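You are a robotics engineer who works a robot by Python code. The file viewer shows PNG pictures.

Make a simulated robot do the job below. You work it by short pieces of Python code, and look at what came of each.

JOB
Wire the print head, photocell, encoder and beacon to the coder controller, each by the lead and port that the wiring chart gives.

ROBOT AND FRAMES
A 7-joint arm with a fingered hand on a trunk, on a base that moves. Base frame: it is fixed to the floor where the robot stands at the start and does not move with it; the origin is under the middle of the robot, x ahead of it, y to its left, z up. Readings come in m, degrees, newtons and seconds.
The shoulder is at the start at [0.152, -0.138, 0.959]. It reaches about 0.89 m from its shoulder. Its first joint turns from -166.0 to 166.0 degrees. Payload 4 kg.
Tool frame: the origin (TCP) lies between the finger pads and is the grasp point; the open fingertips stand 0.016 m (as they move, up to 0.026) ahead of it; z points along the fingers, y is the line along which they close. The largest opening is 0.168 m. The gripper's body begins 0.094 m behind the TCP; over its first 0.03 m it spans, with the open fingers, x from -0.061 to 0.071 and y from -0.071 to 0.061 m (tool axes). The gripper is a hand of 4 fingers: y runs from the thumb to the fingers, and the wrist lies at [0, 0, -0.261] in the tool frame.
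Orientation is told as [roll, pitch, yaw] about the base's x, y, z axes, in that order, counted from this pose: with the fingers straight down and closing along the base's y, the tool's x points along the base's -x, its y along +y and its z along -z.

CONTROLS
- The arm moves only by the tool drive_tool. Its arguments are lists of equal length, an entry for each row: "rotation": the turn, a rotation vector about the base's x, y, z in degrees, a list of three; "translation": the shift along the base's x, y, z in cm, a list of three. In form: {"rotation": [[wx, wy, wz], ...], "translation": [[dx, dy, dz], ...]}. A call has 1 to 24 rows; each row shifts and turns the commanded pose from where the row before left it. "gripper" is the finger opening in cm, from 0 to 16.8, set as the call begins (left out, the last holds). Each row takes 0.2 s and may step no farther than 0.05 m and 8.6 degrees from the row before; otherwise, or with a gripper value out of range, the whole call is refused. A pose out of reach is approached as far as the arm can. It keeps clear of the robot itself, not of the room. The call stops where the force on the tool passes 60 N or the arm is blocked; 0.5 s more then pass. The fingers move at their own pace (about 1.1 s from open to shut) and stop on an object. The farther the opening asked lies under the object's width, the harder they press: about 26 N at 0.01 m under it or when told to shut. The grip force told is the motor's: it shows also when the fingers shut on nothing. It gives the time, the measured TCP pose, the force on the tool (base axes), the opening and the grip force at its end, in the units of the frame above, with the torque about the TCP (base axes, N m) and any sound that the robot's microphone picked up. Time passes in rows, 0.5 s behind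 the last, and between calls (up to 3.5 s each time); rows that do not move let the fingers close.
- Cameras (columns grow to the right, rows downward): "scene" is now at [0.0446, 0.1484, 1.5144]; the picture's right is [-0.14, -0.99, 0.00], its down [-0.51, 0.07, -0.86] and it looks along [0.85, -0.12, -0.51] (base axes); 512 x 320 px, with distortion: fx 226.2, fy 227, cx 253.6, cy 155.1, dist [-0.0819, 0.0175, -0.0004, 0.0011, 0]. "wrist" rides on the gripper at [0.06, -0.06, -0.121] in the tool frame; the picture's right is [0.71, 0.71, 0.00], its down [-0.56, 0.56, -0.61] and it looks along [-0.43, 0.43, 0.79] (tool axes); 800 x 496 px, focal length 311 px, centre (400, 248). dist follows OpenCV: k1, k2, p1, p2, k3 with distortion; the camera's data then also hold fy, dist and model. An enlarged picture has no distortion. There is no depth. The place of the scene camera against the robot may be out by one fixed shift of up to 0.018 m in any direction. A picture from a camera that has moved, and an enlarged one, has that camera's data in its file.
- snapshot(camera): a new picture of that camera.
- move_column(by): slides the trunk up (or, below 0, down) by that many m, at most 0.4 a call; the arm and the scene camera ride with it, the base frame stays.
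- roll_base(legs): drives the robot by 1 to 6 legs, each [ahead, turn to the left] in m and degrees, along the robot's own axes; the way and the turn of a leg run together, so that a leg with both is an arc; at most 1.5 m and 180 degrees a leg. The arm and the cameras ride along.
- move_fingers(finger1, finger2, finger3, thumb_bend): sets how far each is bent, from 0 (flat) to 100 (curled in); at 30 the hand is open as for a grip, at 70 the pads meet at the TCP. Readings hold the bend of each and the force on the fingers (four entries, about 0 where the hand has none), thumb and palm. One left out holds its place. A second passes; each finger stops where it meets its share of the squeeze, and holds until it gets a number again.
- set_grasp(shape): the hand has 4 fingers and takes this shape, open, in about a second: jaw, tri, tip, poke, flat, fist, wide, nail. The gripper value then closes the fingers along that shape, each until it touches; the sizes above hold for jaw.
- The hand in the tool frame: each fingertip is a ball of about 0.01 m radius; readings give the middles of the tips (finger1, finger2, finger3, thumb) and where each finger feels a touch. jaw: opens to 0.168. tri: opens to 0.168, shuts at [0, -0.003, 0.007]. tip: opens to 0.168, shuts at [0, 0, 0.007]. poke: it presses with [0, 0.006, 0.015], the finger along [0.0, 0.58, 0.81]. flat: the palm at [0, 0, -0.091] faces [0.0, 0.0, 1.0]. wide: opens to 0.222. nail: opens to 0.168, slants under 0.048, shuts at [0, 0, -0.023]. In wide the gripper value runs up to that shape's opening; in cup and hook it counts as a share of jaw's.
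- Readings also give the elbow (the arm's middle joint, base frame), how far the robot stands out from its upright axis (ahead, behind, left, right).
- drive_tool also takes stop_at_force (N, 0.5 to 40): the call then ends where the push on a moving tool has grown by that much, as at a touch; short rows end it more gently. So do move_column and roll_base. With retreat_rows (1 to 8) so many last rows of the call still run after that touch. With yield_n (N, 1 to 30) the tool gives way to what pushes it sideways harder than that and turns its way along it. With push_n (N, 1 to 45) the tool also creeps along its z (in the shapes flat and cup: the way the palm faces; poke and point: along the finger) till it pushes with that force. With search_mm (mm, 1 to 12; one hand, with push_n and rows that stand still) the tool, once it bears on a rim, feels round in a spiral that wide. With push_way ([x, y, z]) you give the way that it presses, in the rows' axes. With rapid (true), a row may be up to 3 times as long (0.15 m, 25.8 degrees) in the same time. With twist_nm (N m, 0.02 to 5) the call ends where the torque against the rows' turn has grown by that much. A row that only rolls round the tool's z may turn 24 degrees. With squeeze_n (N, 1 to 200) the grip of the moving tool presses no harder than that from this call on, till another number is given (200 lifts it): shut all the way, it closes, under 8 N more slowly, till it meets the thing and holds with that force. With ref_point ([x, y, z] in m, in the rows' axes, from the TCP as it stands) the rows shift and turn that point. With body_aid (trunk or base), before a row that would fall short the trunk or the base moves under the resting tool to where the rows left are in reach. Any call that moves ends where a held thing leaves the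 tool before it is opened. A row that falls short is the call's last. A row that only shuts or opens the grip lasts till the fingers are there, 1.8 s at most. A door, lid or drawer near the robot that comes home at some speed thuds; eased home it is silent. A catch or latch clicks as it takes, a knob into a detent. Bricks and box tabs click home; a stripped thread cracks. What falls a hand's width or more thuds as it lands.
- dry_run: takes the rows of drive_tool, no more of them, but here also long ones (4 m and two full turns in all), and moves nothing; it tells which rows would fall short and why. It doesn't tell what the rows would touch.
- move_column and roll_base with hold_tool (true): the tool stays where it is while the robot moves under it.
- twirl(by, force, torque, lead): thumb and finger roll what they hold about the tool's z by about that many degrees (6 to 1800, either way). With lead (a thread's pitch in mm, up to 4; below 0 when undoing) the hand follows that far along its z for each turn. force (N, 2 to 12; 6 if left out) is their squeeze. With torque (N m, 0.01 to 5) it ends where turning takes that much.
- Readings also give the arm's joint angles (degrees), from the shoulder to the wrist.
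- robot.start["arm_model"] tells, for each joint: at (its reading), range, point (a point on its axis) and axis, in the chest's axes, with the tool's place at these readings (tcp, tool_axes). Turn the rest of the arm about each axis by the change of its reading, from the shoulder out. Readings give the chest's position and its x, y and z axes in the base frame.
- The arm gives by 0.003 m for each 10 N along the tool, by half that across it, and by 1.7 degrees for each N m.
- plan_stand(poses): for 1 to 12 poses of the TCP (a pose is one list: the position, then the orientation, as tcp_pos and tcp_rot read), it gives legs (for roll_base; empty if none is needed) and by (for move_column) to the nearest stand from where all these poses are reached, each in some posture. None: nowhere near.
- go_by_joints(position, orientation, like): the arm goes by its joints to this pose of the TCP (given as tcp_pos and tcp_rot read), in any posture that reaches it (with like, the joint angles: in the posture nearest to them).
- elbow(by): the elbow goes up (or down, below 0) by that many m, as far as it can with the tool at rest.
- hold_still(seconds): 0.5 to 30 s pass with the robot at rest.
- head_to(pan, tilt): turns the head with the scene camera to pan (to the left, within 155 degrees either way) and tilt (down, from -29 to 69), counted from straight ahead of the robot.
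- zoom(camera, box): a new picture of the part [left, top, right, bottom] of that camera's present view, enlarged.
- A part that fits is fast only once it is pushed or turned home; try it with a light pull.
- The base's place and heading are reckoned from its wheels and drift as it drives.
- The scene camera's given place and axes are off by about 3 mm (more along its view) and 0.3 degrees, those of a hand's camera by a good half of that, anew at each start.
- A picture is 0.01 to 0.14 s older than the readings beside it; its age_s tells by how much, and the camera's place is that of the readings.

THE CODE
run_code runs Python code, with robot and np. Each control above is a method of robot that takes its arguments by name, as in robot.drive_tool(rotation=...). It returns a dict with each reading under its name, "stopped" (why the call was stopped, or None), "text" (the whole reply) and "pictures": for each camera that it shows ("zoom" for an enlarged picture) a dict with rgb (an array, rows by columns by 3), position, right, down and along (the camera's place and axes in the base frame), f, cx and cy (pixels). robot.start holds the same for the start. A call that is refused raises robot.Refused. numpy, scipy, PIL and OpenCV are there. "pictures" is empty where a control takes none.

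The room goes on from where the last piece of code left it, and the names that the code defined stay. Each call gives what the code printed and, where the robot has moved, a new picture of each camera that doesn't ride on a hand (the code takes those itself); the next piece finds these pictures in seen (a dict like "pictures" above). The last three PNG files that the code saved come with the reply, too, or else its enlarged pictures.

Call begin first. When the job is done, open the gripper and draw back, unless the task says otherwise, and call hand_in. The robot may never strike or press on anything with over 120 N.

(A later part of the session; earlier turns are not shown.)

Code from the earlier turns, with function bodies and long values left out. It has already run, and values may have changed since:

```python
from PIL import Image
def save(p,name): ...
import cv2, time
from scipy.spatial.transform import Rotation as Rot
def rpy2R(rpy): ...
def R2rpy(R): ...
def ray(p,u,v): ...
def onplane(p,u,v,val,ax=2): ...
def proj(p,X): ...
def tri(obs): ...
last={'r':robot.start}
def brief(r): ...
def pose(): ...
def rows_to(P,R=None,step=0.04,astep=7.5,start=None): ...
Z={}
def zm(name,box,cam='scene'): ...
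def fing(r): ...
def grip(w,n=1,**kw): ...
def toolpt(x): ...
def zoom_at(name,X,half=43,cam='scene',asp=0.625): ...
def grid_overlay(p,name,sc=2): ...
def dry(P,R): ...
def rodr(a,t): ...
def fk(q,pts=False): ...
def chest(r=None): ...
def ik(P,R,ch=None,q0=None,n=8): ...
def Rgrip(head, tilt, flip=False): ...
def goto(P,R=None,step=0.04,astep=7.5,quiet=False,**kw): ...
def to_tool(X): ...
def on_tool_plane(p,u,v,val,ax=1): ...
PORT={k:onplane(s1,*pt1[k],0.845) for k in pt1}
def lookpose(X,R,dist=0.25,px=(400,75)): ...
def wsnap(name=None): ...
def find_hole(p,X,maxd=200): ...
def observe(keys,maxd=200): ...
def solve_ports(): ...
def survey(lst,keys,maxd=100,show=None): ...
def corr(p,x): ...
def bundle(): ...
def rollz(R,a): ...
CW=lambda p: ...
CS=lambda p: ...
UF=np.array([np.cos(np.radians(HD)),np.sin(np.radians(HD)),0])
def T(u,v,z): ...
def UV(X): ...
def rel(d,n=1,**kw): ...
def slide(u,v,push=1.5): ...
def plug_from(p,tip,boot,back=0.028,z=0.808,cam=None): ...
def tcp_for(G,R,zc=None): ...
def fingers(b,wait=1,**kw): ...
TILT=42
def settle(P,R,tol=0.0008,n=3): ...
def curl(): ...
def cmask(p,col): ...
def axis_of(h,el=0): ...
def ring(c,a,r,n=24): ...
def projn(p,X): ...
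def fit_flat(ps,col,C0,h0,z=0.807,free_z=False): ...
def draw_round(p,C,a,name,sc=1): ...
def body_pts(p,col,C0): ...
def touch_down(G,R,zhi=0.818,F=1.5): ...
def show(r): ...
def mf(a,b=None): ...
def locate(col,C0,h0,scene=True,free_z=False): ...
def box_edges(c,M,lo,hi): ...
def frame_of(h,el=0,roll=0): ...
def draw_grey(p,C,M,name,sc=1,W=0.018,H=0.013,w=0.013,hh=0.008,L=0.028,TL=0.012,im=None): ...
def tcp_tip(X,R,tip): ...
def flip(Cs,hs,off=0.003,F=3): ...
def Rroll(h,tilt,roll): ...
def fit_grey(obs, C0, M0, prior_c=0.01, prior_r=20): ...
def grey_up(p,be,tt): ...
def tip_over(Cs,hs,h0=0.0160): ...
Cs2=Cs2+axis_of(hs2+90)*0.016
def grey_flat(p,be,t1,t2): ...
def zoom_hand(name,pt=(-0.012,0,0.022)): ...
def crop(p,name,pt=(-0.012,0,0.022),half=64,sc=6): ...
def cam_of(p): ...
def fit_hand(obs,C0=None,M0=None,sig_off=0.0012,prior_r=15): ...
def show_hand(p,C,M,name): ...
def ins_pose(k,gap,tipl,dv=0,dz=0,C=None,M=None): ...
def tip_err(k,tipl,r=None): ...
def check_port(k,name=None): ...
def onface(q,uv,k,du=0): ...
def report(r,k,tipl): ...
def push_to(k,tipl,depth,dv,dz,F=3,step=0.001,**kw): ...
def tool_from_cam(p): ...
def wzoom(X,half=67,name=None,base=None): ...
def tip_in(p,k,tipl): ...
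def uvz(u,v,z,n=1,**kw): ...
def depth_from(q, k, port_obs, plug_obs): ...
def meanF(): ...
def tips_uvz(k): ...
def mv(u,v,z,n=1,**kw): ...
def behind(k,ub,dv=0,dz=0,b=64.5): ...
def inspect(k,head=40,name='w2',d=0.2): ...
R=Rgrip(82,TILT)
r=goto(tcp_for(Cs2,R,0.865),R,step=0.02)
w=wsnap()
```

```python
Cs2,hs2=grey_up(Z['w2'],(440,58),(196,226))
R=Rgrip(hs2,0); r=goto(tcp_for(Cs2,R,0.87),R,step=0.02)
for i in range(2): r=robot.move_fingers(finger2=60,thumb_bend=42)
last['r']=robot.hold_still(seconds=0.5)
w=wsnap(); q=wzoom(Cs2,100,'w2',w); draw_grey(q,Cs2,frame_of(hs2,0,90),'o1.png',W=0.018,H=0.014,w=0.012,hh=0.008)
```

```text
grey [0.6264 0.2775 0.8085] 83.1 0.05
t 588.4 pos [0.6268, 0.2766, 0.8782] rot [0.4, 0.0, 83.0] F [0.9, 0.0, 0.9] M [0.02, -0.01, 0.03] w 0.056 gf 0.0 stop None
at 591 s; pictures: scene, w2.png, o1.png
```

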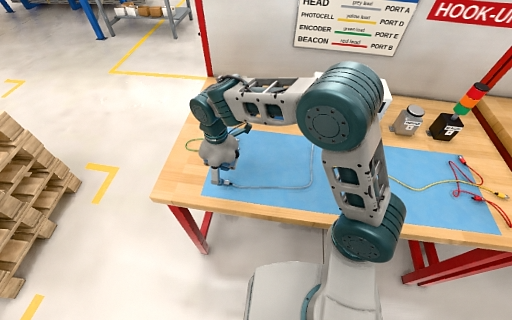

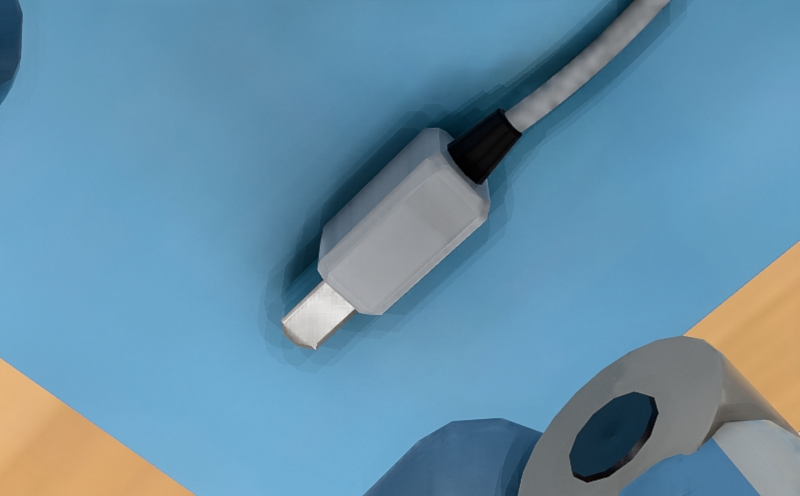

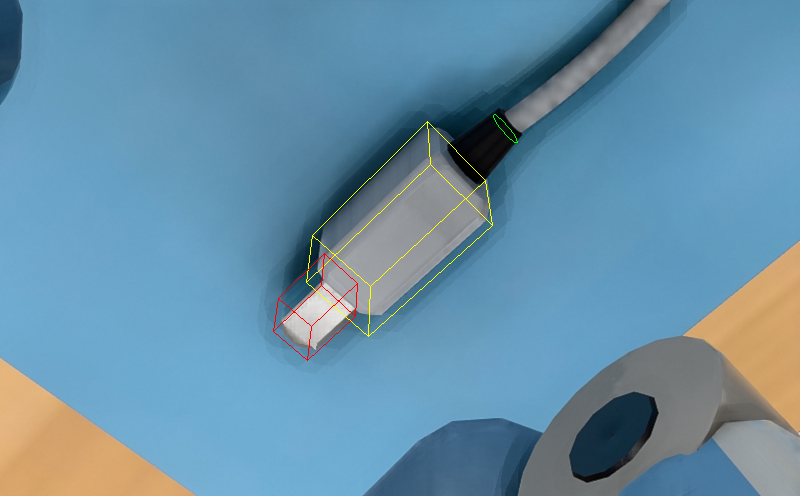

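```python
def tip_over2(Cs,hs,h0=0.0160):
    R=Rgrip(hs,0); lf=-axis_of(hs+90); tip=np.array(last['r']['fingertips'][1])
    X=Cs-lf*0.0185; X[2]=0.8+h0
    goto(tcp_tip(X+[0,0,0.02],R,tip),R,quiet=True,step=0.02); goto(tcp_tip(X,R,tip),R,quiet=True,step=0.007)
    def st(): t=toolpt(last['r']['fingertips'][1]); print('  finger lat',((t-Cs)@lf).round(4),'z',t[2].round(4),last['r']['finger forces'][1])
    st()
    path=[(0.004,0),(0.0047,0.003),(0.005,0.002),(0.005,0.001),(0.005,0),(0.003,0.0)]
    tr=[]
    for a,b in path: tr+=[list(map(float,(lf*a+[0,0,b])*100/2))]*2
    r=robot.drive_tool(rotation=[[0,0,0]]*len(tr),translation=tr); last['r']=r; st()
    w=wsnap(); wzoom(Cs+lf*0.01,100,'w2',w)
    rel([0,0,0.04],4); last['r']=robot.hold_still(seconds=1); w=wsnap(); wzoom(Cs+lf*0.015,100,'w3',w)
tip_over2(Cs2,hs2)
```

```text
finger lat -0.0177 z 0.8155 0.1
  finger lat 0.0072 z 0.8241 0.6
t 596.6 pos [0.6631, 0.2742, 0.8684] rot [0.0, 0.1, 83.2] F [-0.1, 0.1, 0.0] M [-0.02, -0.04, -0.04] w 0.0811 gf 0.1 stop None
at 598 s; pictures: scene, w2.png, w3.png
```

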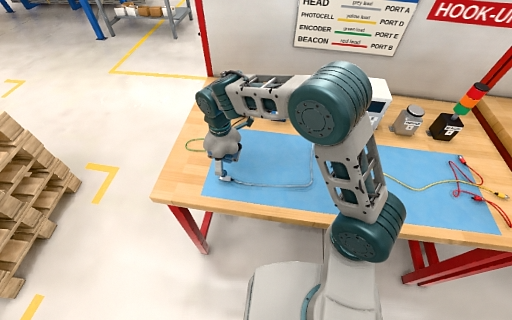

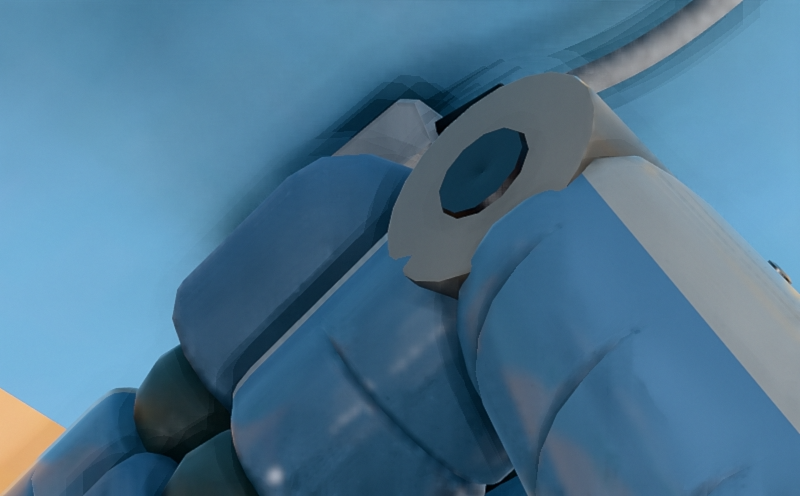

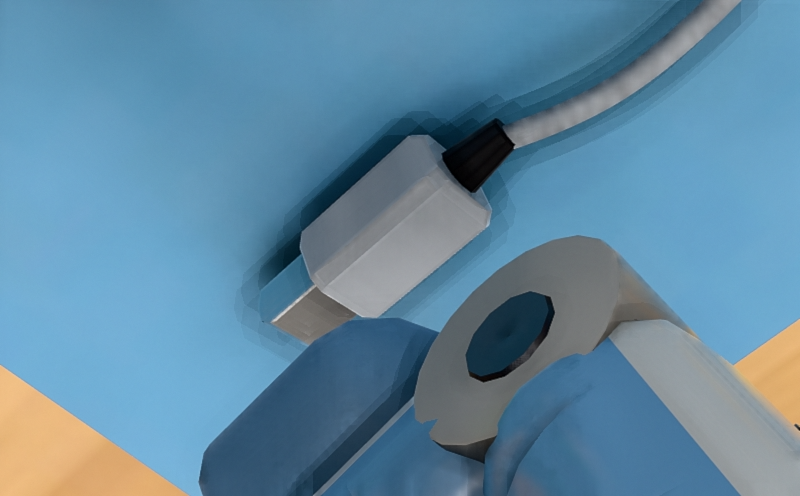

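```python
Cs2=Cs2-axis_of(hs2+90)*0.016
rel([0,0,0.02],1); mf(58); mf(62); mf(64)
R=Rgrip(hs2,TILT); r=goto(tcp_for(Cs2,R,0.88),R); r=goto(tcp_for(Cs2,R,0.865),R,step=0.02); last['r']=robot.hold_still(seconds=0.5)
w=wsnap(); q=wzoom(Cs2,100,'w2',w); draw_grey(q,Cs2*[1,1,0]+[0,0,0.8065],frame_of(hs2),'o1.png',W=0.018,H=0.014,w=0.012,hh=0.008)
```

```text
t 598.2 pos [0.6636, 0.2757, 0.8901] rot [0.0, 0.0, 83.1] F [0.9, 0.0, -0.1] M [-0.01, 0.0, -0.01] w 0.0811 gf 0.0 stop None
 b 57.0 57.0 tips [0.0372, 0.007] [-0.0369, 0.0067] ff 0.2 0.0 touch [] F [0.4, -0.4, 0.4] z 0.8901
 b 62.0 62.0 tips [0.0266, 0.0061] [-0.026, 0.0069] ff 0.0 0.0 touch [] F [-0.3, 0.6, -0.4] z 0.8901
 b 64.0 64.0 tips [0.0217, 0.0071] [-0.022, 0.0074] ff 0.0 0.1 touch [] F [-0.8, -0.1, -0.5] z 0.8901
t 602.6 pos [0.6417, 0.268, 0.8844] rot [-0.3, -41.8, 83.1] F [-0.6, 0.0, 1.0] M [0.01, -0.01, -0.01] w 0.0562 gf 0.1 stop None
t 603.2 pos [0.6416, 0.2725, 0.8703] rot [0.3, -42.1, 83.2] F [1.0, -0.3, 1.0] M [-0.04, -0.01, 0.0] w 0.0562 gf 0.1 stop None
at 604 s; pictures: scene, w2.png, o1.png
```

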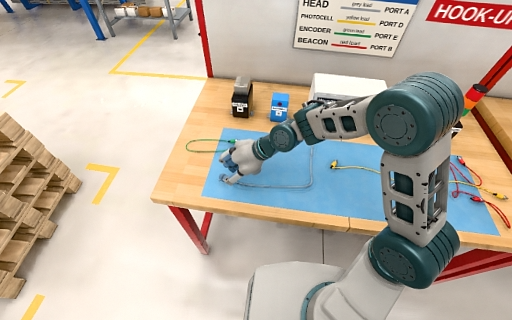

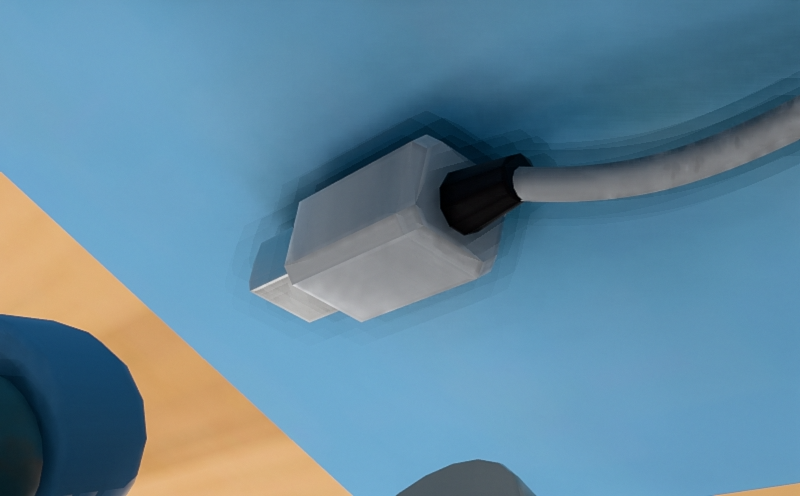

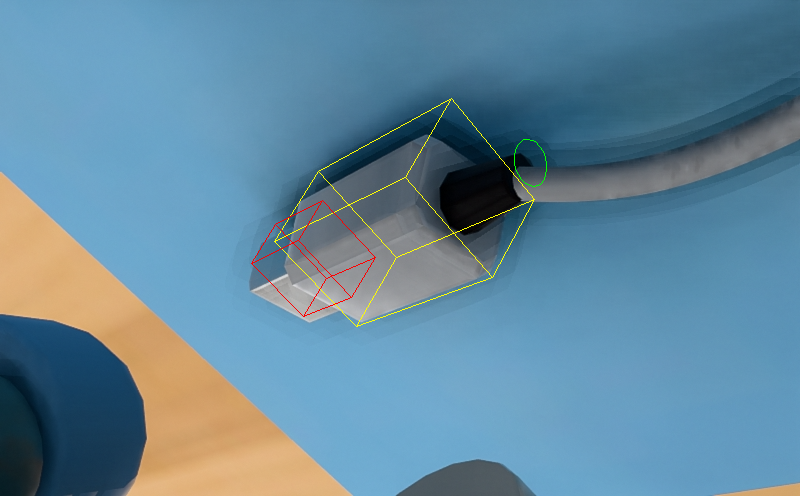

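```python
q=Z['w2']
ob=[(q,(428,143),(-0.0128,-0.0078,-0.0058)),(q,(415,218),(-0.0128,-0.0078,0.0058)),(q,(521,182),(-0.024,0,0)),(q,(251,290),(0.0255,-0.006,0.004)),(q,(310,321),(0.0255,0.006,0.004)),(q,(360,320),(0.0128,0.0078,0.0062)),(q,(487,268),(-0.0128,0.0078,0.0058))]
C,M=fit_grey(ob,Cs2*[1,1,0]+[0,0,0.808],frame_of(hs2),prior_c=0.003)
print(C,Rot.from_matrix(frame_of(hs2).T@M).as_rotvec(degrees=True))
V,_=box_edges(C,M,(-.014,-.009,-.007),(.014,.009,.007)); print(V[:,2].round(4))
draw_grey(q,C,M,'o1.png',W=0.018,H=0.014,w=0.012,hh=0.008)
zoom_at('z1',Cs2,43)
```

```text
res [-0.3 -0.9 -1.7  0.4  0.8 -0.7 -0.5 -0.3 -1.2  0.2  1.8 -0.1  1.   1.5]
[0.64016272 0.28112219 0.80452819] [-17.64982768  -1.76509389  -1.62944546]
[0.8001 0.8134 0.7947 0.808  0.8011 0.8144 0.7956 0.809 ]
at 604 s; pictures: o1.png, z1.png
```

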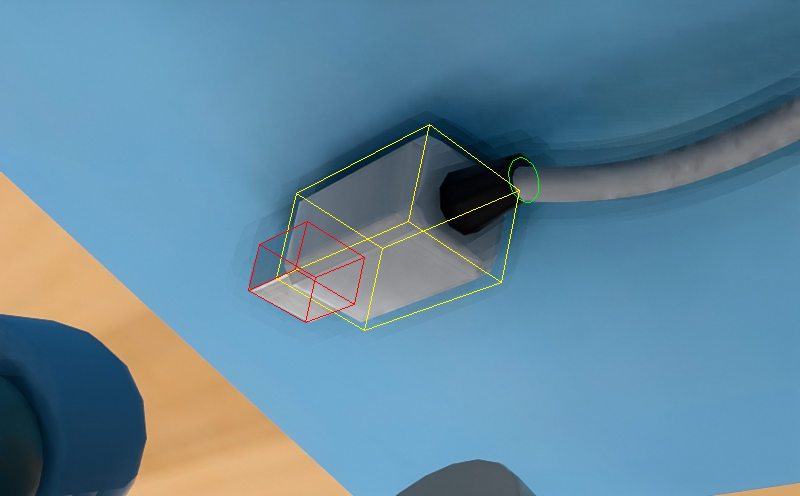

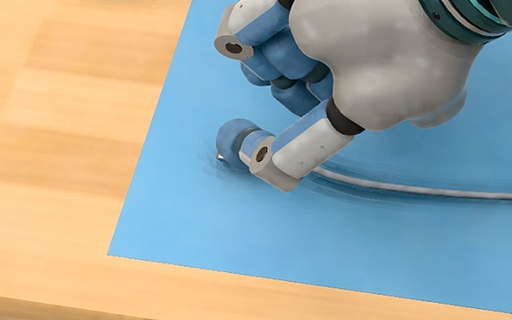

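```python
o=CW(q)['position']; C=o+(C-o)*(0.8088-o[2])/(C[2]-o[2]); hs2=np.degrees(np.arctan2(M[1,0],M[0,0])); print(C,hs2)
G=C-axis_of(hs2)*0.004; R=Rgrip(hs2,TILT); mf(63)
def touch_down(G,R,zhi=0.818,F=1.5):
    goto(tcp_for(G,R,0.835),R,step=0.015,quiet=True); goto(tcp_for(G,R,zhi),R,step=0.006,quiet=True)
    r=rel([0,0,0.8085-zhi],10,stop_at_force=F); print(r['finger forces'],r.get('touch'))
    t=(toolpt(r['fingertips'][1]),toolpt(r['fingertips'][3])); e=(t[0]+t[1])/2-G
    print('tips z',t[0][2].round(4),t[1][2].round(4),'err along,lat',(e@np.cross(R[:,1],[0,0,1])).round(4),(e@R[:,1]).round(4))
    return r
r=touch_down(G,R); rel([0,0,0.0004],1,squeeze_n=16)
w=wsnap(); q=wzoom(toolpt([0,0,0.012]),80,'w2',w)
mf(64.5); mf(65.5); r=mf(69,68.5); r=robot.hold_still(seconds=1); last['r']=r; show(r)
r=rel([0,0,0.012],8); show(r)
w=wsnap(); q=wzoom(toolpt([0,0,0.012]),67,'w3',w)
```

```text
[0.64191783 0.27581737 0.8088    ] 81.80437670281204
 b 63.0 63.0 tips [0.0242, 0.0067] [-0.024, 0.0072] ff 0.0 0.0 touch [] F [1.6, 0.5, 0.1] z 0.8699
t 609.0 pos [0.6413, 0.2664, 0.8171] rot [-0.3, -42.1, 81.8] F [0.4, -0.8, 0.8] M [0.01, -0.01, 0.03] w 0.0559 gf 0.9 stop stopped in row 10: the force on the tool changed by as much as was asked; the commanded pose now lies on the row's line, as far along as the tool got
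[0.0, 0.6, 0.1, 0.0, 0.0, 0.0] [None, [0.0054, 0.0255, 0.0172], None, None]
tips z 0.8118 0.8119 err along,lat -0.0011 -0.0005
t 609.6 pos [0.6411, 0.2661, 0.8187] rot [-0.3, -42.1, 81.8] F [-0.1, -0.4, 0.7] M [0.0, -0.01, 0.01] w 0.0568 gf 0.1 stop None
 b 64.0 64.0 tips [0.0222, 0.0073] [-0.0218, 0.0075] ff 0.0 0.0 touch [] F [1.2, 0.4, 0.4] z 0.8188
 b 65.0 65.0 tips [0.0202, 0.0072] [-0.0202, 0.0075] ff 0.2 0.0 touch [] F [0.2, 0.3, -1.0] z 0.8188
 b 67.0 67.0 tips [0.0148, 0.0088] [-0.0142, 0.0057] ff 3.9 3.3 touch [[0.0014, 0.0081, 0.0098], [0.0, -0.0061, 0.0061]] F [-0.5, 1.0, 0.0] z 0.8192
 b 67.0 67.0 tips [0.0136, 0.0085] [-0.0142, 0.0057] ff 4.7 3.9 touch [[0.0006, 0.0081, 0.009], [-0.0005, -0.0069, 0.0071]] F [-0.2, 0.5, 1.5] z 0.8191
t 615.6 pos [0.6416, 0.2662, 0.8309] rot [-0.3, -42.1, 81.8] F [0.1, -0.1, -0.3] M [-0.03, -0.02, 0.01] w 0.0544 gf 5.7 stop None
 b 67.0 69.0 tips [0.0148, 0.008] [-0.0137, 0.0077] ff 5.7 5.9 touch [[0.0001, 0.0088, 0.0081], [-0.0008, -0.0059, 0.0074]] F [0.1, -0.1, -0.3] z 0.8309
at 616 s; pictures: scene, w2.png, w3.png
```

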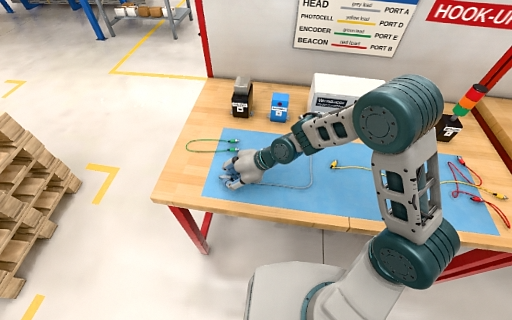

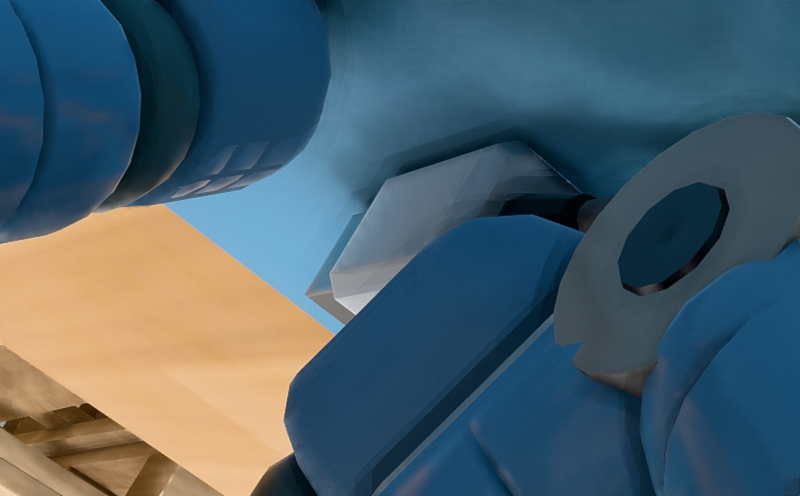

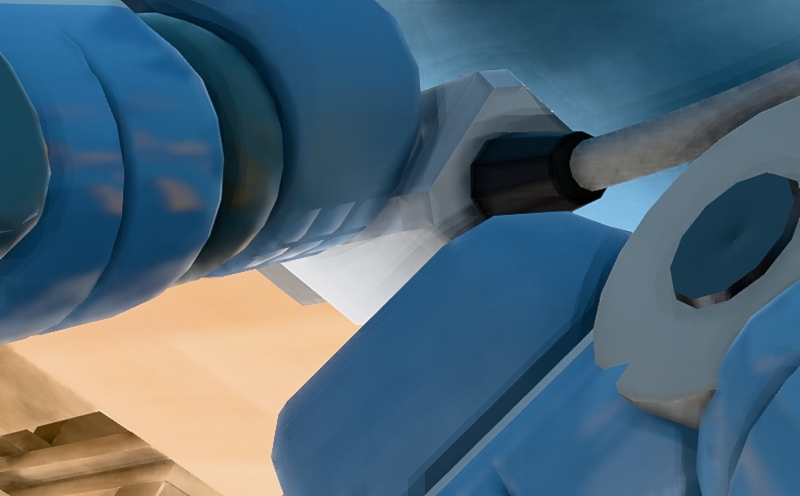

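```python
hs2=5; R=Rgrip(hs2,TILT); X=T(-0.17,0.30,0.8)
r=goto(pose()[0]+[0,0,0.05],step=0.015); 
r=goto(tcp_for(X,R,0.92),R,step=0.015,astep=4); show(r)
r=robot.hold_still(seconds=2); last['r']=r
r=goto(tcp_for(X,R,0.825),R,step=0.015); r=rel([0,0,-0.014],10,stop_at_force=1.5); show(r)
mf(64); r=robot.hold_still(seconds=1); last['r']=r
C0=toolpt([0,0,0.011]); C0[2]=0.8085
r=rel([0,0,0.05],4); last['r']=robot.hold_still(seconds=1)
w=wsnap('w1'); q=wzoom(C0,100,'w2',w)
```

```text
t 616.9 pos [0.6425, 0.2662, 0.8793] rot [-0.3, -42.1, 81.8] F [-0.1, -0.2, -0.4] M [-0.04, -0.01, -0.02] w 0.0544 gf 5.3 stop None
t 621.3 pos [0.7674, 0.1515, 0.9266] rot [0.3, -42.3, 4.6] F [-0.1, -0.9, -0.1] M [0.03, 0.03, 0.0] w 0.0544 gf 5.5 stop None
 b 67.0 69.0 tips [0.0148, 0.008] [-0.0137, 0.0077] ff 5.7 5.7 touch [[-0.0007, 0.0079, 0.0079], [-0.0009, -0.0066, 0.0078]] F [-0.1, -0.9, -0.1] z 0.9266
t 625.1 pos [0.7731, 0.1567, 0.8306] rot [0.2, -42.1, 4.8] F [0.3, 1.1, -1.1] M [0.02, 0.0, 0.01] w 0.0544 gf 5.8 stop None
t 627.7 pos [0.7709, 0.1593, 0.8194] rot [0.2, -42.1, 4.8] F [-0.1, -0.4, 0.2] M [-0.01, 0.03, -0.02] w 0.0543 gf 2.6 stop stopped in row 10: the force on the tool changed by as much as was asked; the commanded pose now lies on the row's line, as far along as the tool got
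 b 69.0 66.0 tips [0.0121, 0.0064] [-0.0175, 0.0068] ff 2.6 2.5 touch [[0.0004, 0.0041, 0.0074], [-0.0007, -0.0102, 0.0066]] F [-0.1, -0.4, 0.2] z 0.8194
 b 64.0 64.0 tips [0.0215, 0.0066] [-0.0225, 0.0066] ff 0.0 0.0 touch [] F [-0.7, 0.3, -0.2] z 0.8196
t 631.1 pos [0.7715, 0.1567, 0.8674] rot [0.3, -41.9, 4.9] F [0.4, 0.2, 0.1] M [0.01, 0.03, 0.02] w 0.0559 gf 0.1 stop None
at 632 s; pictures: scene, w1.png, w2.png
```

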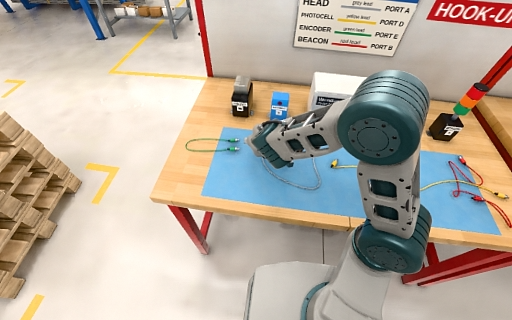

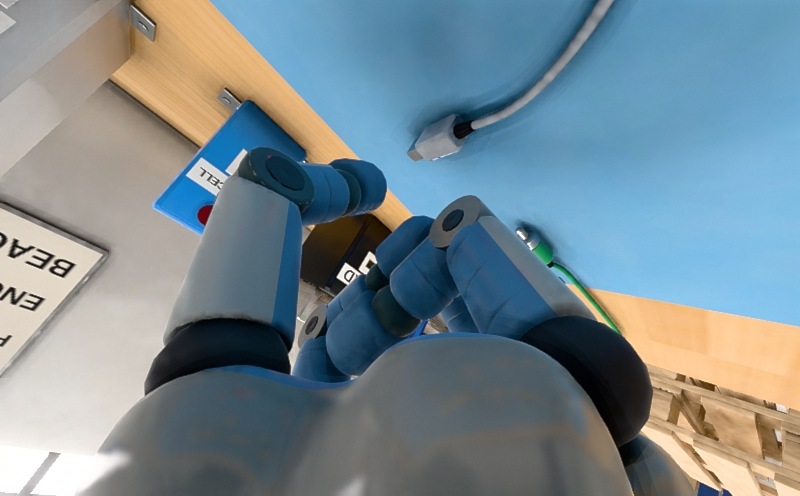

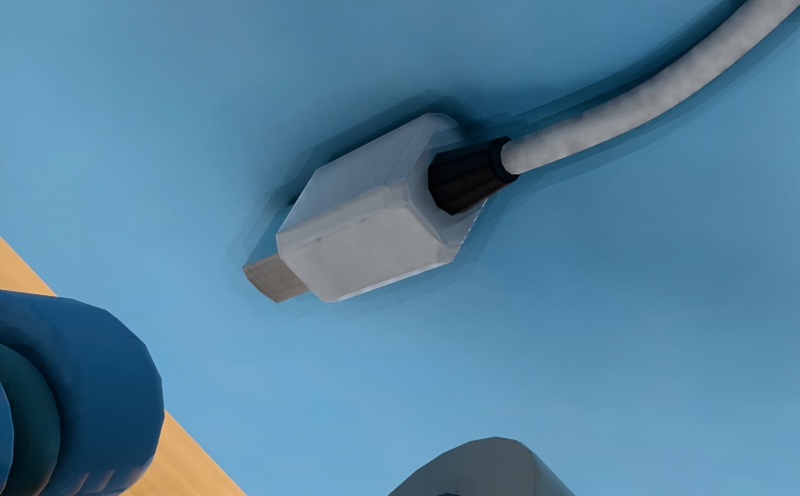

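```python
Cs2,hs2=grey_up(Z['w2'],(511,157),(260,285))
R=Rgrip(hs2,TILT); a=axis_of(hs2); lf=-axis_of(hs2+90); tip=np.array([0,0.022,0.007])
X=Cs2-a*0.003-lf*0.0185; X[2]=0.816
goto(tcp_tip(X+[0,0,0.02],R,tip),R,quiet=True,step=0.015); goto(tcp_tip(X,R,tip),R,quiet=True,step=0.007); print(toolpt(tip)-X)
path=[(0.004,0),(0.0047,0.003),(0.005,0.002),(0.005,0.001),(0.005,0),(0.002,0.0)]
tr=[]
for a_,b_ in path: tr+=[list(map(float,(lf*a_+[0,0,b_])*100/2))]*2
tr+=[[0,0,0.1]]+[list(map(float,(-lf*0.0132)*100/2))]*2+[[0,0,0]]+[[0,0,-0.35]]*3
r=robot.drive_tool(rotation=[[0,0,0]]*len(tr),translation=tr); last['r']=r; show(r)
w=wsnap('w1'); r=mf(69,68.5); r=robot.hold_still(seconds=0.7); last['r']=r; show(r)
w=wsnap(); q=wzoom(toolpt([0,0,0.012]),67,'w3',w)
```

```text
grey [0.778  0.1565 0.8085] 3.8 0.0488
[-0.00012275  0.0010155  -0.00287555]
 b 64.0 64.0 tips [0.022, 0.0068] [-0.0225, 0.0066] ff 1.2 1.7 touch [[0.0059, 0.0226, 0.0182], [0.0059, -0.0233, 0.0185]] F [-1.4, 0.0, 2.8] z 0.8172
 b 66.0 68.0 tips [0.0184, 0.0072] [-0.0172, 0.0076] ff 0.2 3.4 touch [[0.0063, -0.018, 0.0194]] F [-0.2, -1.3, 3.2] z 0.818
 b 66.0 68.0 tips [0.0184, 0.0072] [-0.0172, 0.0076] ff 0.1 3.4 touch [[0.006, -0.0181, 0.0192]] F [-0.1, -1.1, 1.9] z 0.818
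at 640 s; pictures: scene, w1.png, w3.png
```

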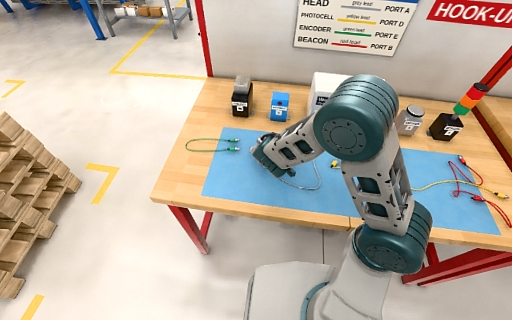

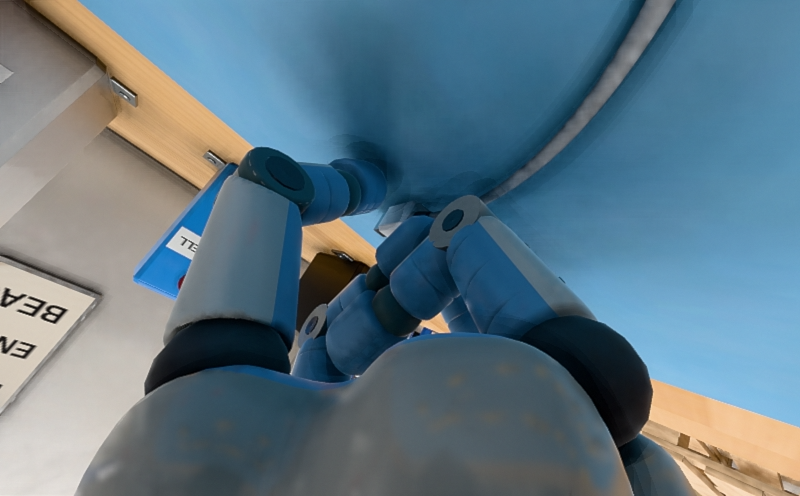

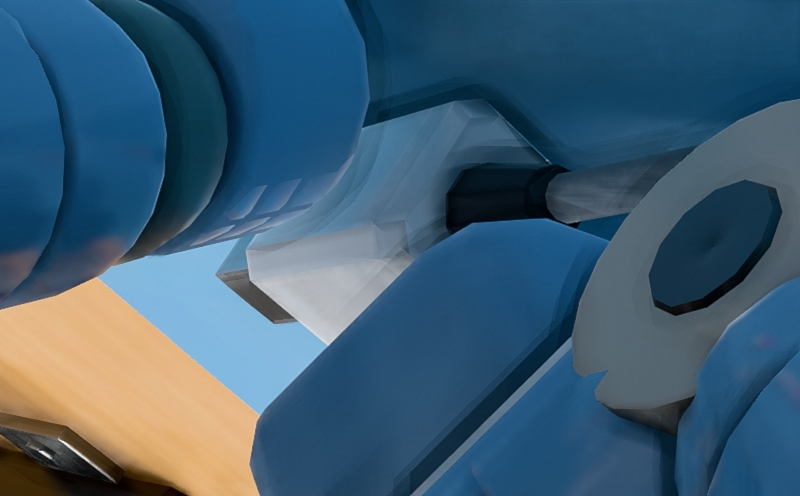

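```python
r=rel([0,0,0.0055],3); mf(64); print(toolpt(last['r']['fingertips'][1]))
w=wsnap(); q=wzoom(toolpt([0,0,0.012]),67,'w2',w); print(q['tcp'][0]+q['tcp'][1]@[0,0,0.007])
path=[(0.006,0),(0.0047,0.003),(0.005,0.002),(0.005,0.001),(0.005,0),(0.002,0.0)]
tr=[]
for a_,b_ in path: tr+=[list(map(float,(lf*a_+[0,0,b_])*100/2))]*2
tr+=[[0,0,0.1]]+[list(map(float,(-lf*0.0132)*100/2))]*2+[[0,0,0]]+[[0,0,-0.33]]*3
r=robot.drive_tool(rotation=[[0,0,0]]*len(tr),translation=tr); last['r']=r; show(r)
w=wsnap(); q=wzoom(toolpt([0,0,0.012]),67,'w1',w); r=mf(69,68.5); r=robot.hold_still(seconds=0.7); last['r']=r; show(r)
w=wsnap(); q=wzoom(toolpt([0,0,0.012]),67,'w3',w)
```

```text
t 640.7 pos [0.7724, 0.1414, 0.8222] rot [-0.2, -41.9, 4.4] F [0.1, 0.1, 0.1] M [0.01, -0.02, 0.04] w 0.0555 gf 0.1 stop None
 b 64.0 65.0 tips [0.0217, 0.0069] [-0.0222, 0.0064] ff 0.1 0.1 touch [] F [0.3, -0.2, -0.5] z 0.8222
[0.77576871 0.16317523 0.81714147]
[0.77636087 0.14219197 0.81848444]
 b 64.0 65.0 tips [0.0209, 0.0055] [-0.0222, 0.0064] ff 0.1 0.0 touch [] F [-0.5, 0.8, -1.5] z 0.8187
 b 66.0 69.0 tips [0.0161, 0.0091] [-0.0138, 0.0072] ff 2.6 2.6 touch [[-0.0003, 0.0078, 0.0085], [0.0003, -0.0068, 0.0083]] F [-0.7, -0.7, 1.3] z 0.8183
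 b 66.0 69.0 tips [0.015, 0.0094] [-0.0138, 0.0072] ff 3.6 3.4 touch [[0.0002, 0.0093, 0.0093], [0.0002, -0.0063, 0.0083]] F [-1.5, 0.5, 1.6] z 0.8183
at 648 s; pictures: scene, w2.png, w1.png, w3.png
```

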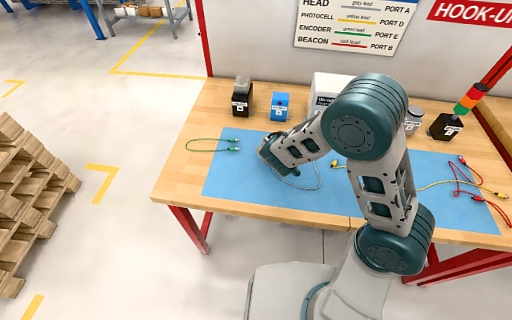

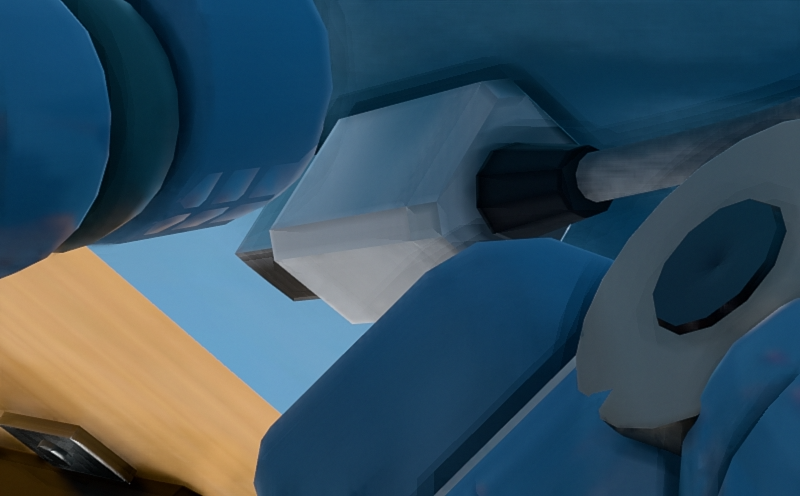

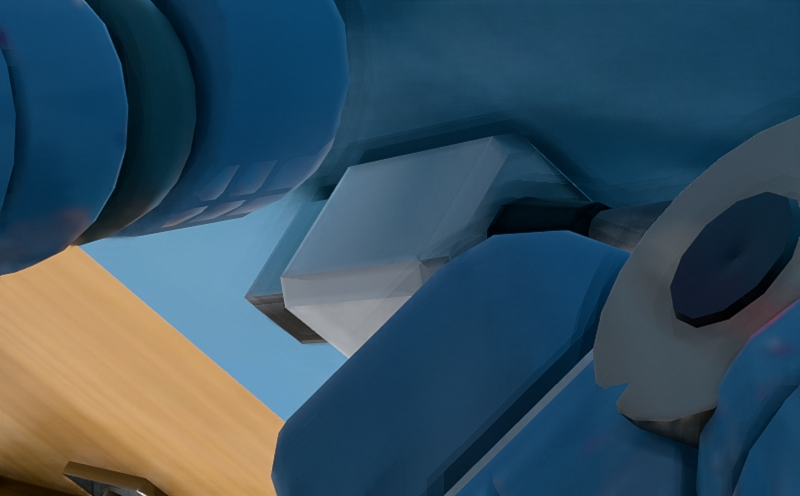

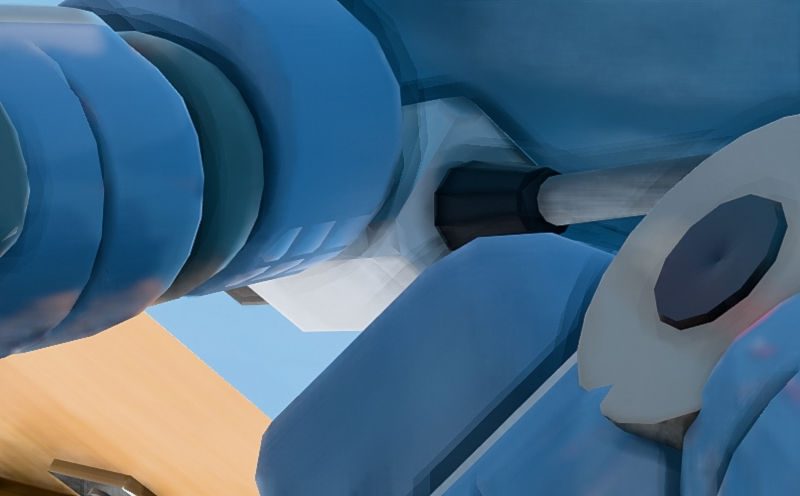

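```python
mf(64); r=rel([0,0,-0.005],6,stop_at_force=1.5); show(r)
r=rel([0,0,0.0045],2); print(toolpt(last['r']['fingertips'][1]))
def path_rows(path,lf,sub=2):
    tr=[]
    for a_,b_ in path: tr+=[list(map(float,(lf*a_+[0,0,b_])*100/sub))]*sub
    r=robot.drive_tool(rotation=[[0,0,0]]*len(tr),translation=tr); last['r']=r; show(r); return r
def montage(ps,name,cols=2):
    ims=[cv2.resize(np.ascontiguousarray(p['rgb']).astype(np.uint8),(560,347),interpolation=cv2.INTER_AREA) for p in ps]
    while len(ims)%cols: ims.append(ims[0]*0)
    Image.fromarray(np.vstack([np.hstack(ims[i:i+cols]) for i in range(0,len(ims),cols)])).save(name)
ps=[]
for seg in ([(0.007,0)],[(0.0047,0.003)],[(0.005,0.002)],[(0.005,0.001)]):
    path_rows(seg,lf); print(toolpt(last['r']['fingertips'][1])); ps.append(wzoom(toolpt([0,0,0.012]),80))
montage(ps,'m.png')
```

```text
b 65.0 64.0 tips [0.0186, 0.0087] [-0.0241, 0.0077] ff 1.3 0.0 touch [[0.0062, 0.0188, 0.0207]] F [-0.1, 0.8, 1.7] z 0.8181
t 650.0 pos [0.7738, 0.1276, 0.8181] rot [-0.1, -41.9, 4.2] F [-0.5, 0.7, 2.0] M [0.07, -0.03, 0.04] w 0.0572 gf 1.3 stop stopped in row 2: the force on the tool changed by as much as was asked; the commanded pose now lies on the row's line, as far along as the tool got
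 b 64.0 64.0 tips [0.0205, 0.0091] [-0.0241, 0.0077] ff 2.2 0.0 touch [[0.0059, 0.0225, 0.0203]] F [-0.5, 0.7, 2.0] z 0.8181
t 650.9 pos [0.774, 0.1252, 0.8219] rot [-0.3, -41.9, 4.2] F [-0.4, 1.3, -0.6] M [0.0, 0.03, -0.01] w 0.0571 gf 0.0 stop None
[0.77810215 0.14641051 0.81486035]
 b 64.0 64.0 tips [0.0226, 0.006] [-0.023, 0.007] ff 0.1 0.1 touch [] F [-0.1, 0.8, 0.8] z 0.8224
[0.77639944 0.14109056 0.81764577]
 b 64.0 64.0 tips [0.0226, 0.006] [-0.023, 0.007] ff 0.0 0.0 touch [] F [-0.3, -0.6, 0.0] z 0.8259
[0.77857242 0.13699925 0.82117509]
 b 64.0 64.0 tips [0.0226, 0.006] [-0.023, 0.007] ff 0.2 0.0 touch [] F [-1.1, 0.7, -0.9] z 0.8284
[0.77789944 0.13279056 0.82364577]
 b 64.0 64.0 tips [0.0226, 0.006] [-0.023, 0.007] ff 0.2 0.1 touch [] F [-0.7, -0.1, 0.2] z 0.8283
[0.77657242 0.12879925 0.82357509]
at 654 s; pictures: scene, m.png
```

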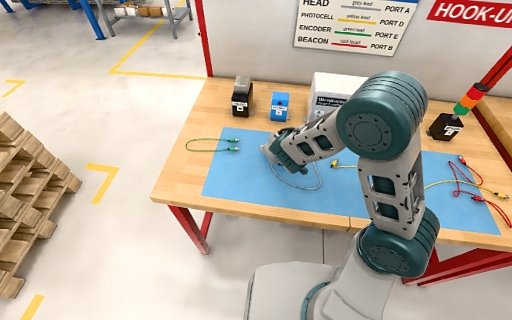

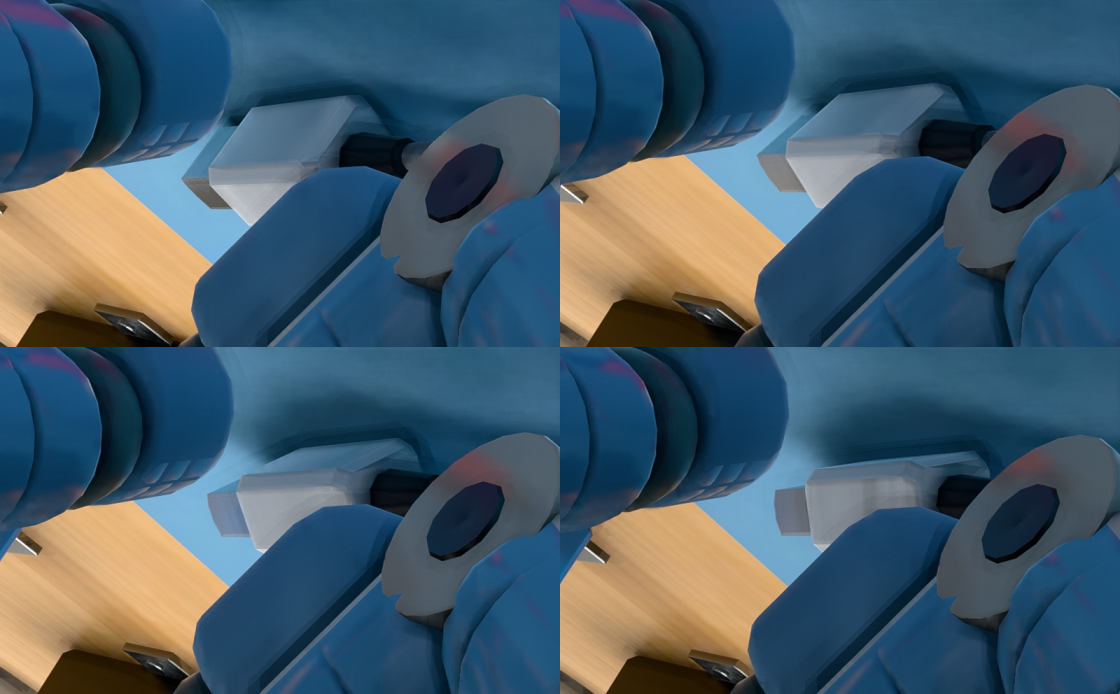

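```python
path_rows([(0.004,-0.001),(0.003,-0.001)],lf); ps=[wzoom(toolpt([0,0,0.012]),80)]
r=rel([0,0,-0.005],5,stop_at_force=2); show(r); print(toolpt(r['fingertips'][1])); ps.append(wzoom(toolpt([0,0,0.012]),80))
r=robot.hold_still(seconds=30); last['r']=r; show(r); ps.append(wzoom(toolpt([0,0,0.012]),80))
ps.append(zoom_at('z1',T(-0.2,0.2,0.8),60))
montage(ps,'m.png')
```

```text
b 65.0 64.0 tips [0.0214, 0.0061] [-0.023, 0.007] ff 3.0 0.0 touch [[0.0048, 0.02, 0.0157]] F [0.6, 1.7, 2.9] z 0.8275
t 657.3 pos [0.7763, 0.0999, 0.825] rot [-0.1, -42.0, 4.3] F [0.2, 0.2, 2.6] M [0.05, -0.03, -0.02] w 0.056 gf 1.4 stop stopped in row 5: the force on the tool changed by as much as was asked; the commanded pose now lies on the row's line, as far along as the tool got
 b 65.0 64.0 tips [0.0199, 0.0059] [-0.023, 0.007] ff 2.2 0.1 touch [[0.0054, 0.0163, 0.0108]] F [0.2, 0.2, 2.6] z 0.825
[0.7784722  0.12000915 0.82032199]
 b 64.0 64.0 tips [0.0227, 0.0076] [-0.023, 0.007] ff 0.1 0.0 touch [] F [-0.1, -0.4, 0.5] z 0.8253
at 688 s; pictures: scene, z1.png, m.png
```

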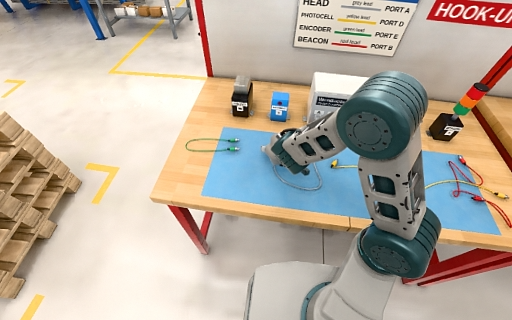

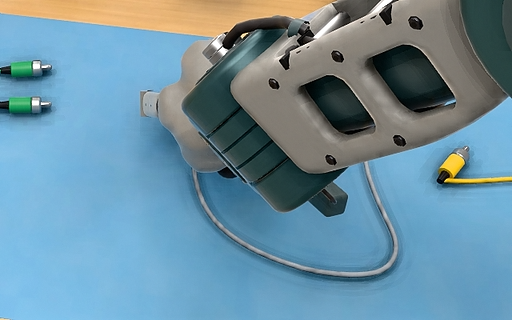

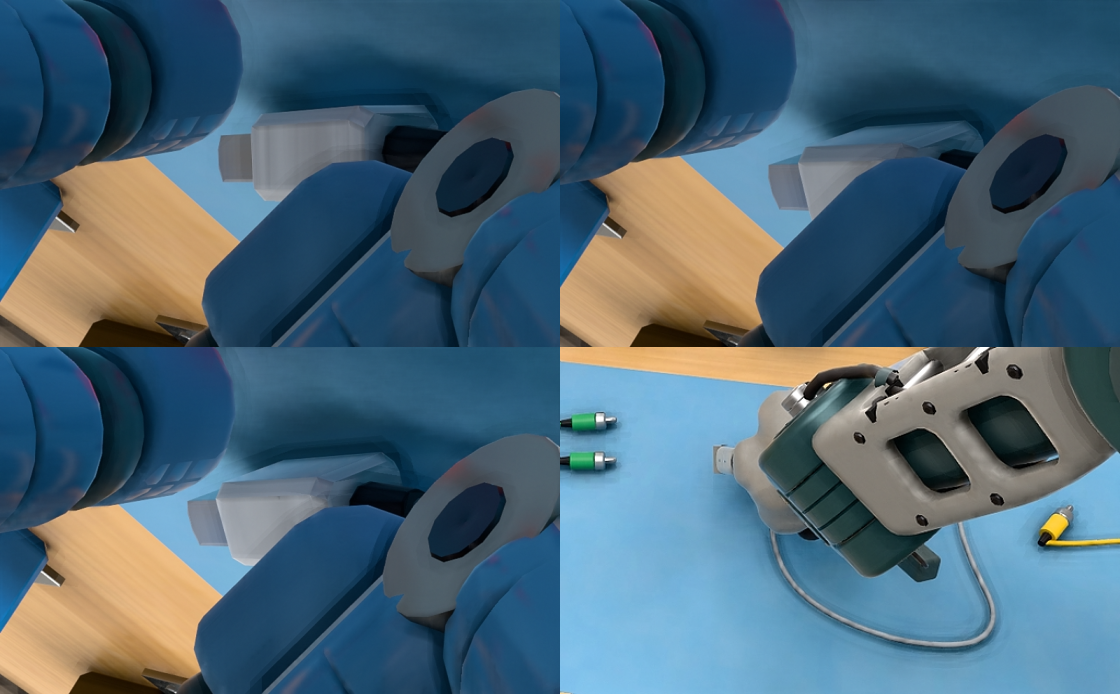

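```python
q=wzoom(toolpt([0,0.004,0.014]),67,'w2'); print(q['tcp'][0]+q['tcp'][1]@last['r']['fingertips'][1])
```

```text
[0.77860287 0.12277625 0.81921239]
at 688 s; pictures: w2.png
```

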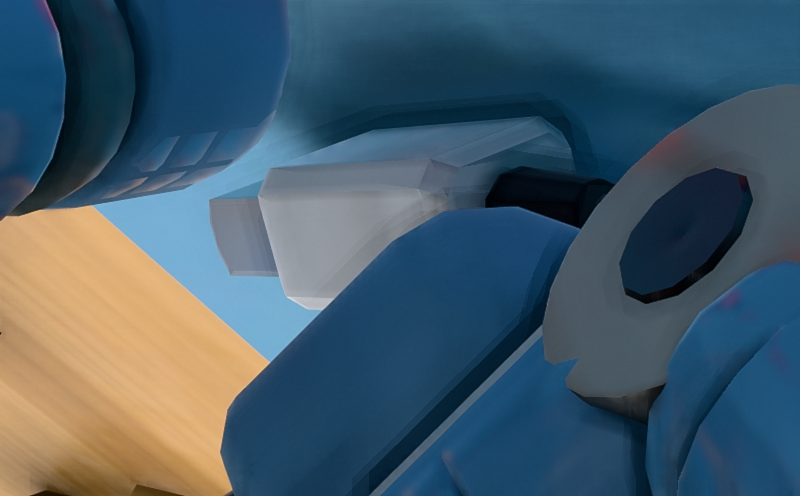

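```python
ob=[(q,(440,177),(-0.0128,0.0078,0.0058)),(q,(268,180),(0.0128,0.0078,0.0058)),(q,(305,303),(0.0128,0.0078,-0.0058)),(q,(545,124),(-0.0128,-0.0078,0.0058)),(q,(210,200),(0.0255,0.006,0.004)),(q,(231,274),(0.0255,0.006,-0.004))]
C0=toolpt([0,0.008,0.016]); C0[2]=0.811
C,M=fit_grey(ob,C0,frame_of(4,0,135),prior_c=0.003)
print(C,Rot.from_matrix(frame_of(4,0,90).T@M).as_rotvec(degrees=True), 'heading',np.degrees(np.arctan2(M[1,0],M[0,0])))
f2=q['tcp'][0]+q['tcp'][1]@last['r']['fingertips'][1]; print('finger in plug frame',M.T@(f2-C))
V,_=box_edges(C,M,(-.014,-.009,-.007),(.014,.009,.007)); print(V[:,2].round(4))
draw_grey(q,C,M,'o1.png',W=0.018,H=0.014,w=0.012,hh=0.008)
```

```text
res [-1.1  0.3 -1.3  1.6 -1.6 -1.   3.2 -1.1  0.1  0.2  0.8 -0.1]
[0.79066102 0.11029476 0.80949708] [32.34004539 -6.69233133  2.71026674] heading -3.087892035260931
finger in plug frame [-0.01258904  0.00200069 -0.01526719]
[0.8055 0.798  0.8207 0.8132 0.8058 0.7983 0.821  0.8135]
at 688 s; pictures: o1.png
```

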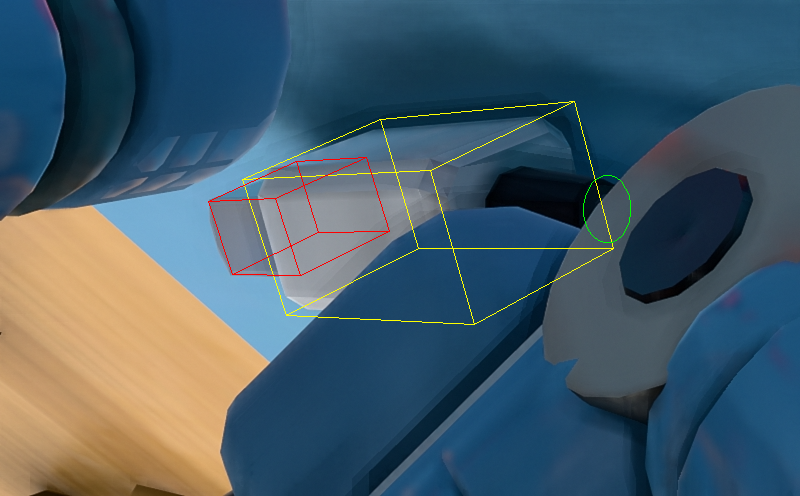

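```python
a=axis_of(-2); lf=-axis_of(88)
r=rel(a*0.007+lf*0.0028+[0,0,0.0052],5); print(toolpt(last['r']['fingertips'][1])); ps=[wzoom(toolpt([0,0.004,0.014]),80)]
for seg in ([(0.006,0.0003)],[(0.006,-0.0003)],[(0.006,-0.002)]):
    path_rows(seg,lf,3); print(toolpt(last['r']['fingertips'][1])); ps.append(wzoom(toolpt([0,0.004,0.014]),80))
montage(ps,'m.png')
```

```text
t 689.1 pos [0.7826, 0.0959, 0.8296] rot [-0.2, -42.0, 4.2] F [0.0, 0.2, 0.3] M [-0.01, -0.01, -0.05] w 0.056 gf 0.0 stop None
[0.7859158  0.11887788 0.82375942]
 b 64.0 64.0 tips [0.0227, 0.0076] [-0.023, 0.007] ff 0.8 0.0 touch [[0.0055, 0.0234, 0.0172]] F [-0.1, 0.8, -0.2] z 0.8291
[0.7862158  0.11077788 0.82325942]
 b 64.0 64.0 tips [0.0221, 0.0079] [-0.023, 0.007] ff 3.6 0.0 touch [[0.0058, 0.0228, 0.018]] F [0.4, 0.4, 2.6] z 0.8314
[0.78625074 0.10613273 0.82567248]
 b 63.0 64.0 tips [0.024, 0.0067] [-0.023, 0.007] ff 7.9 0.0 touch [[0.0059, 0.024, 0.0182]] F [-0.9, -0.7, 7.7] z 0.8303
[0.78348714 0.10155537 0.82520456]
at 693 s; pictures: scene, m.png
```

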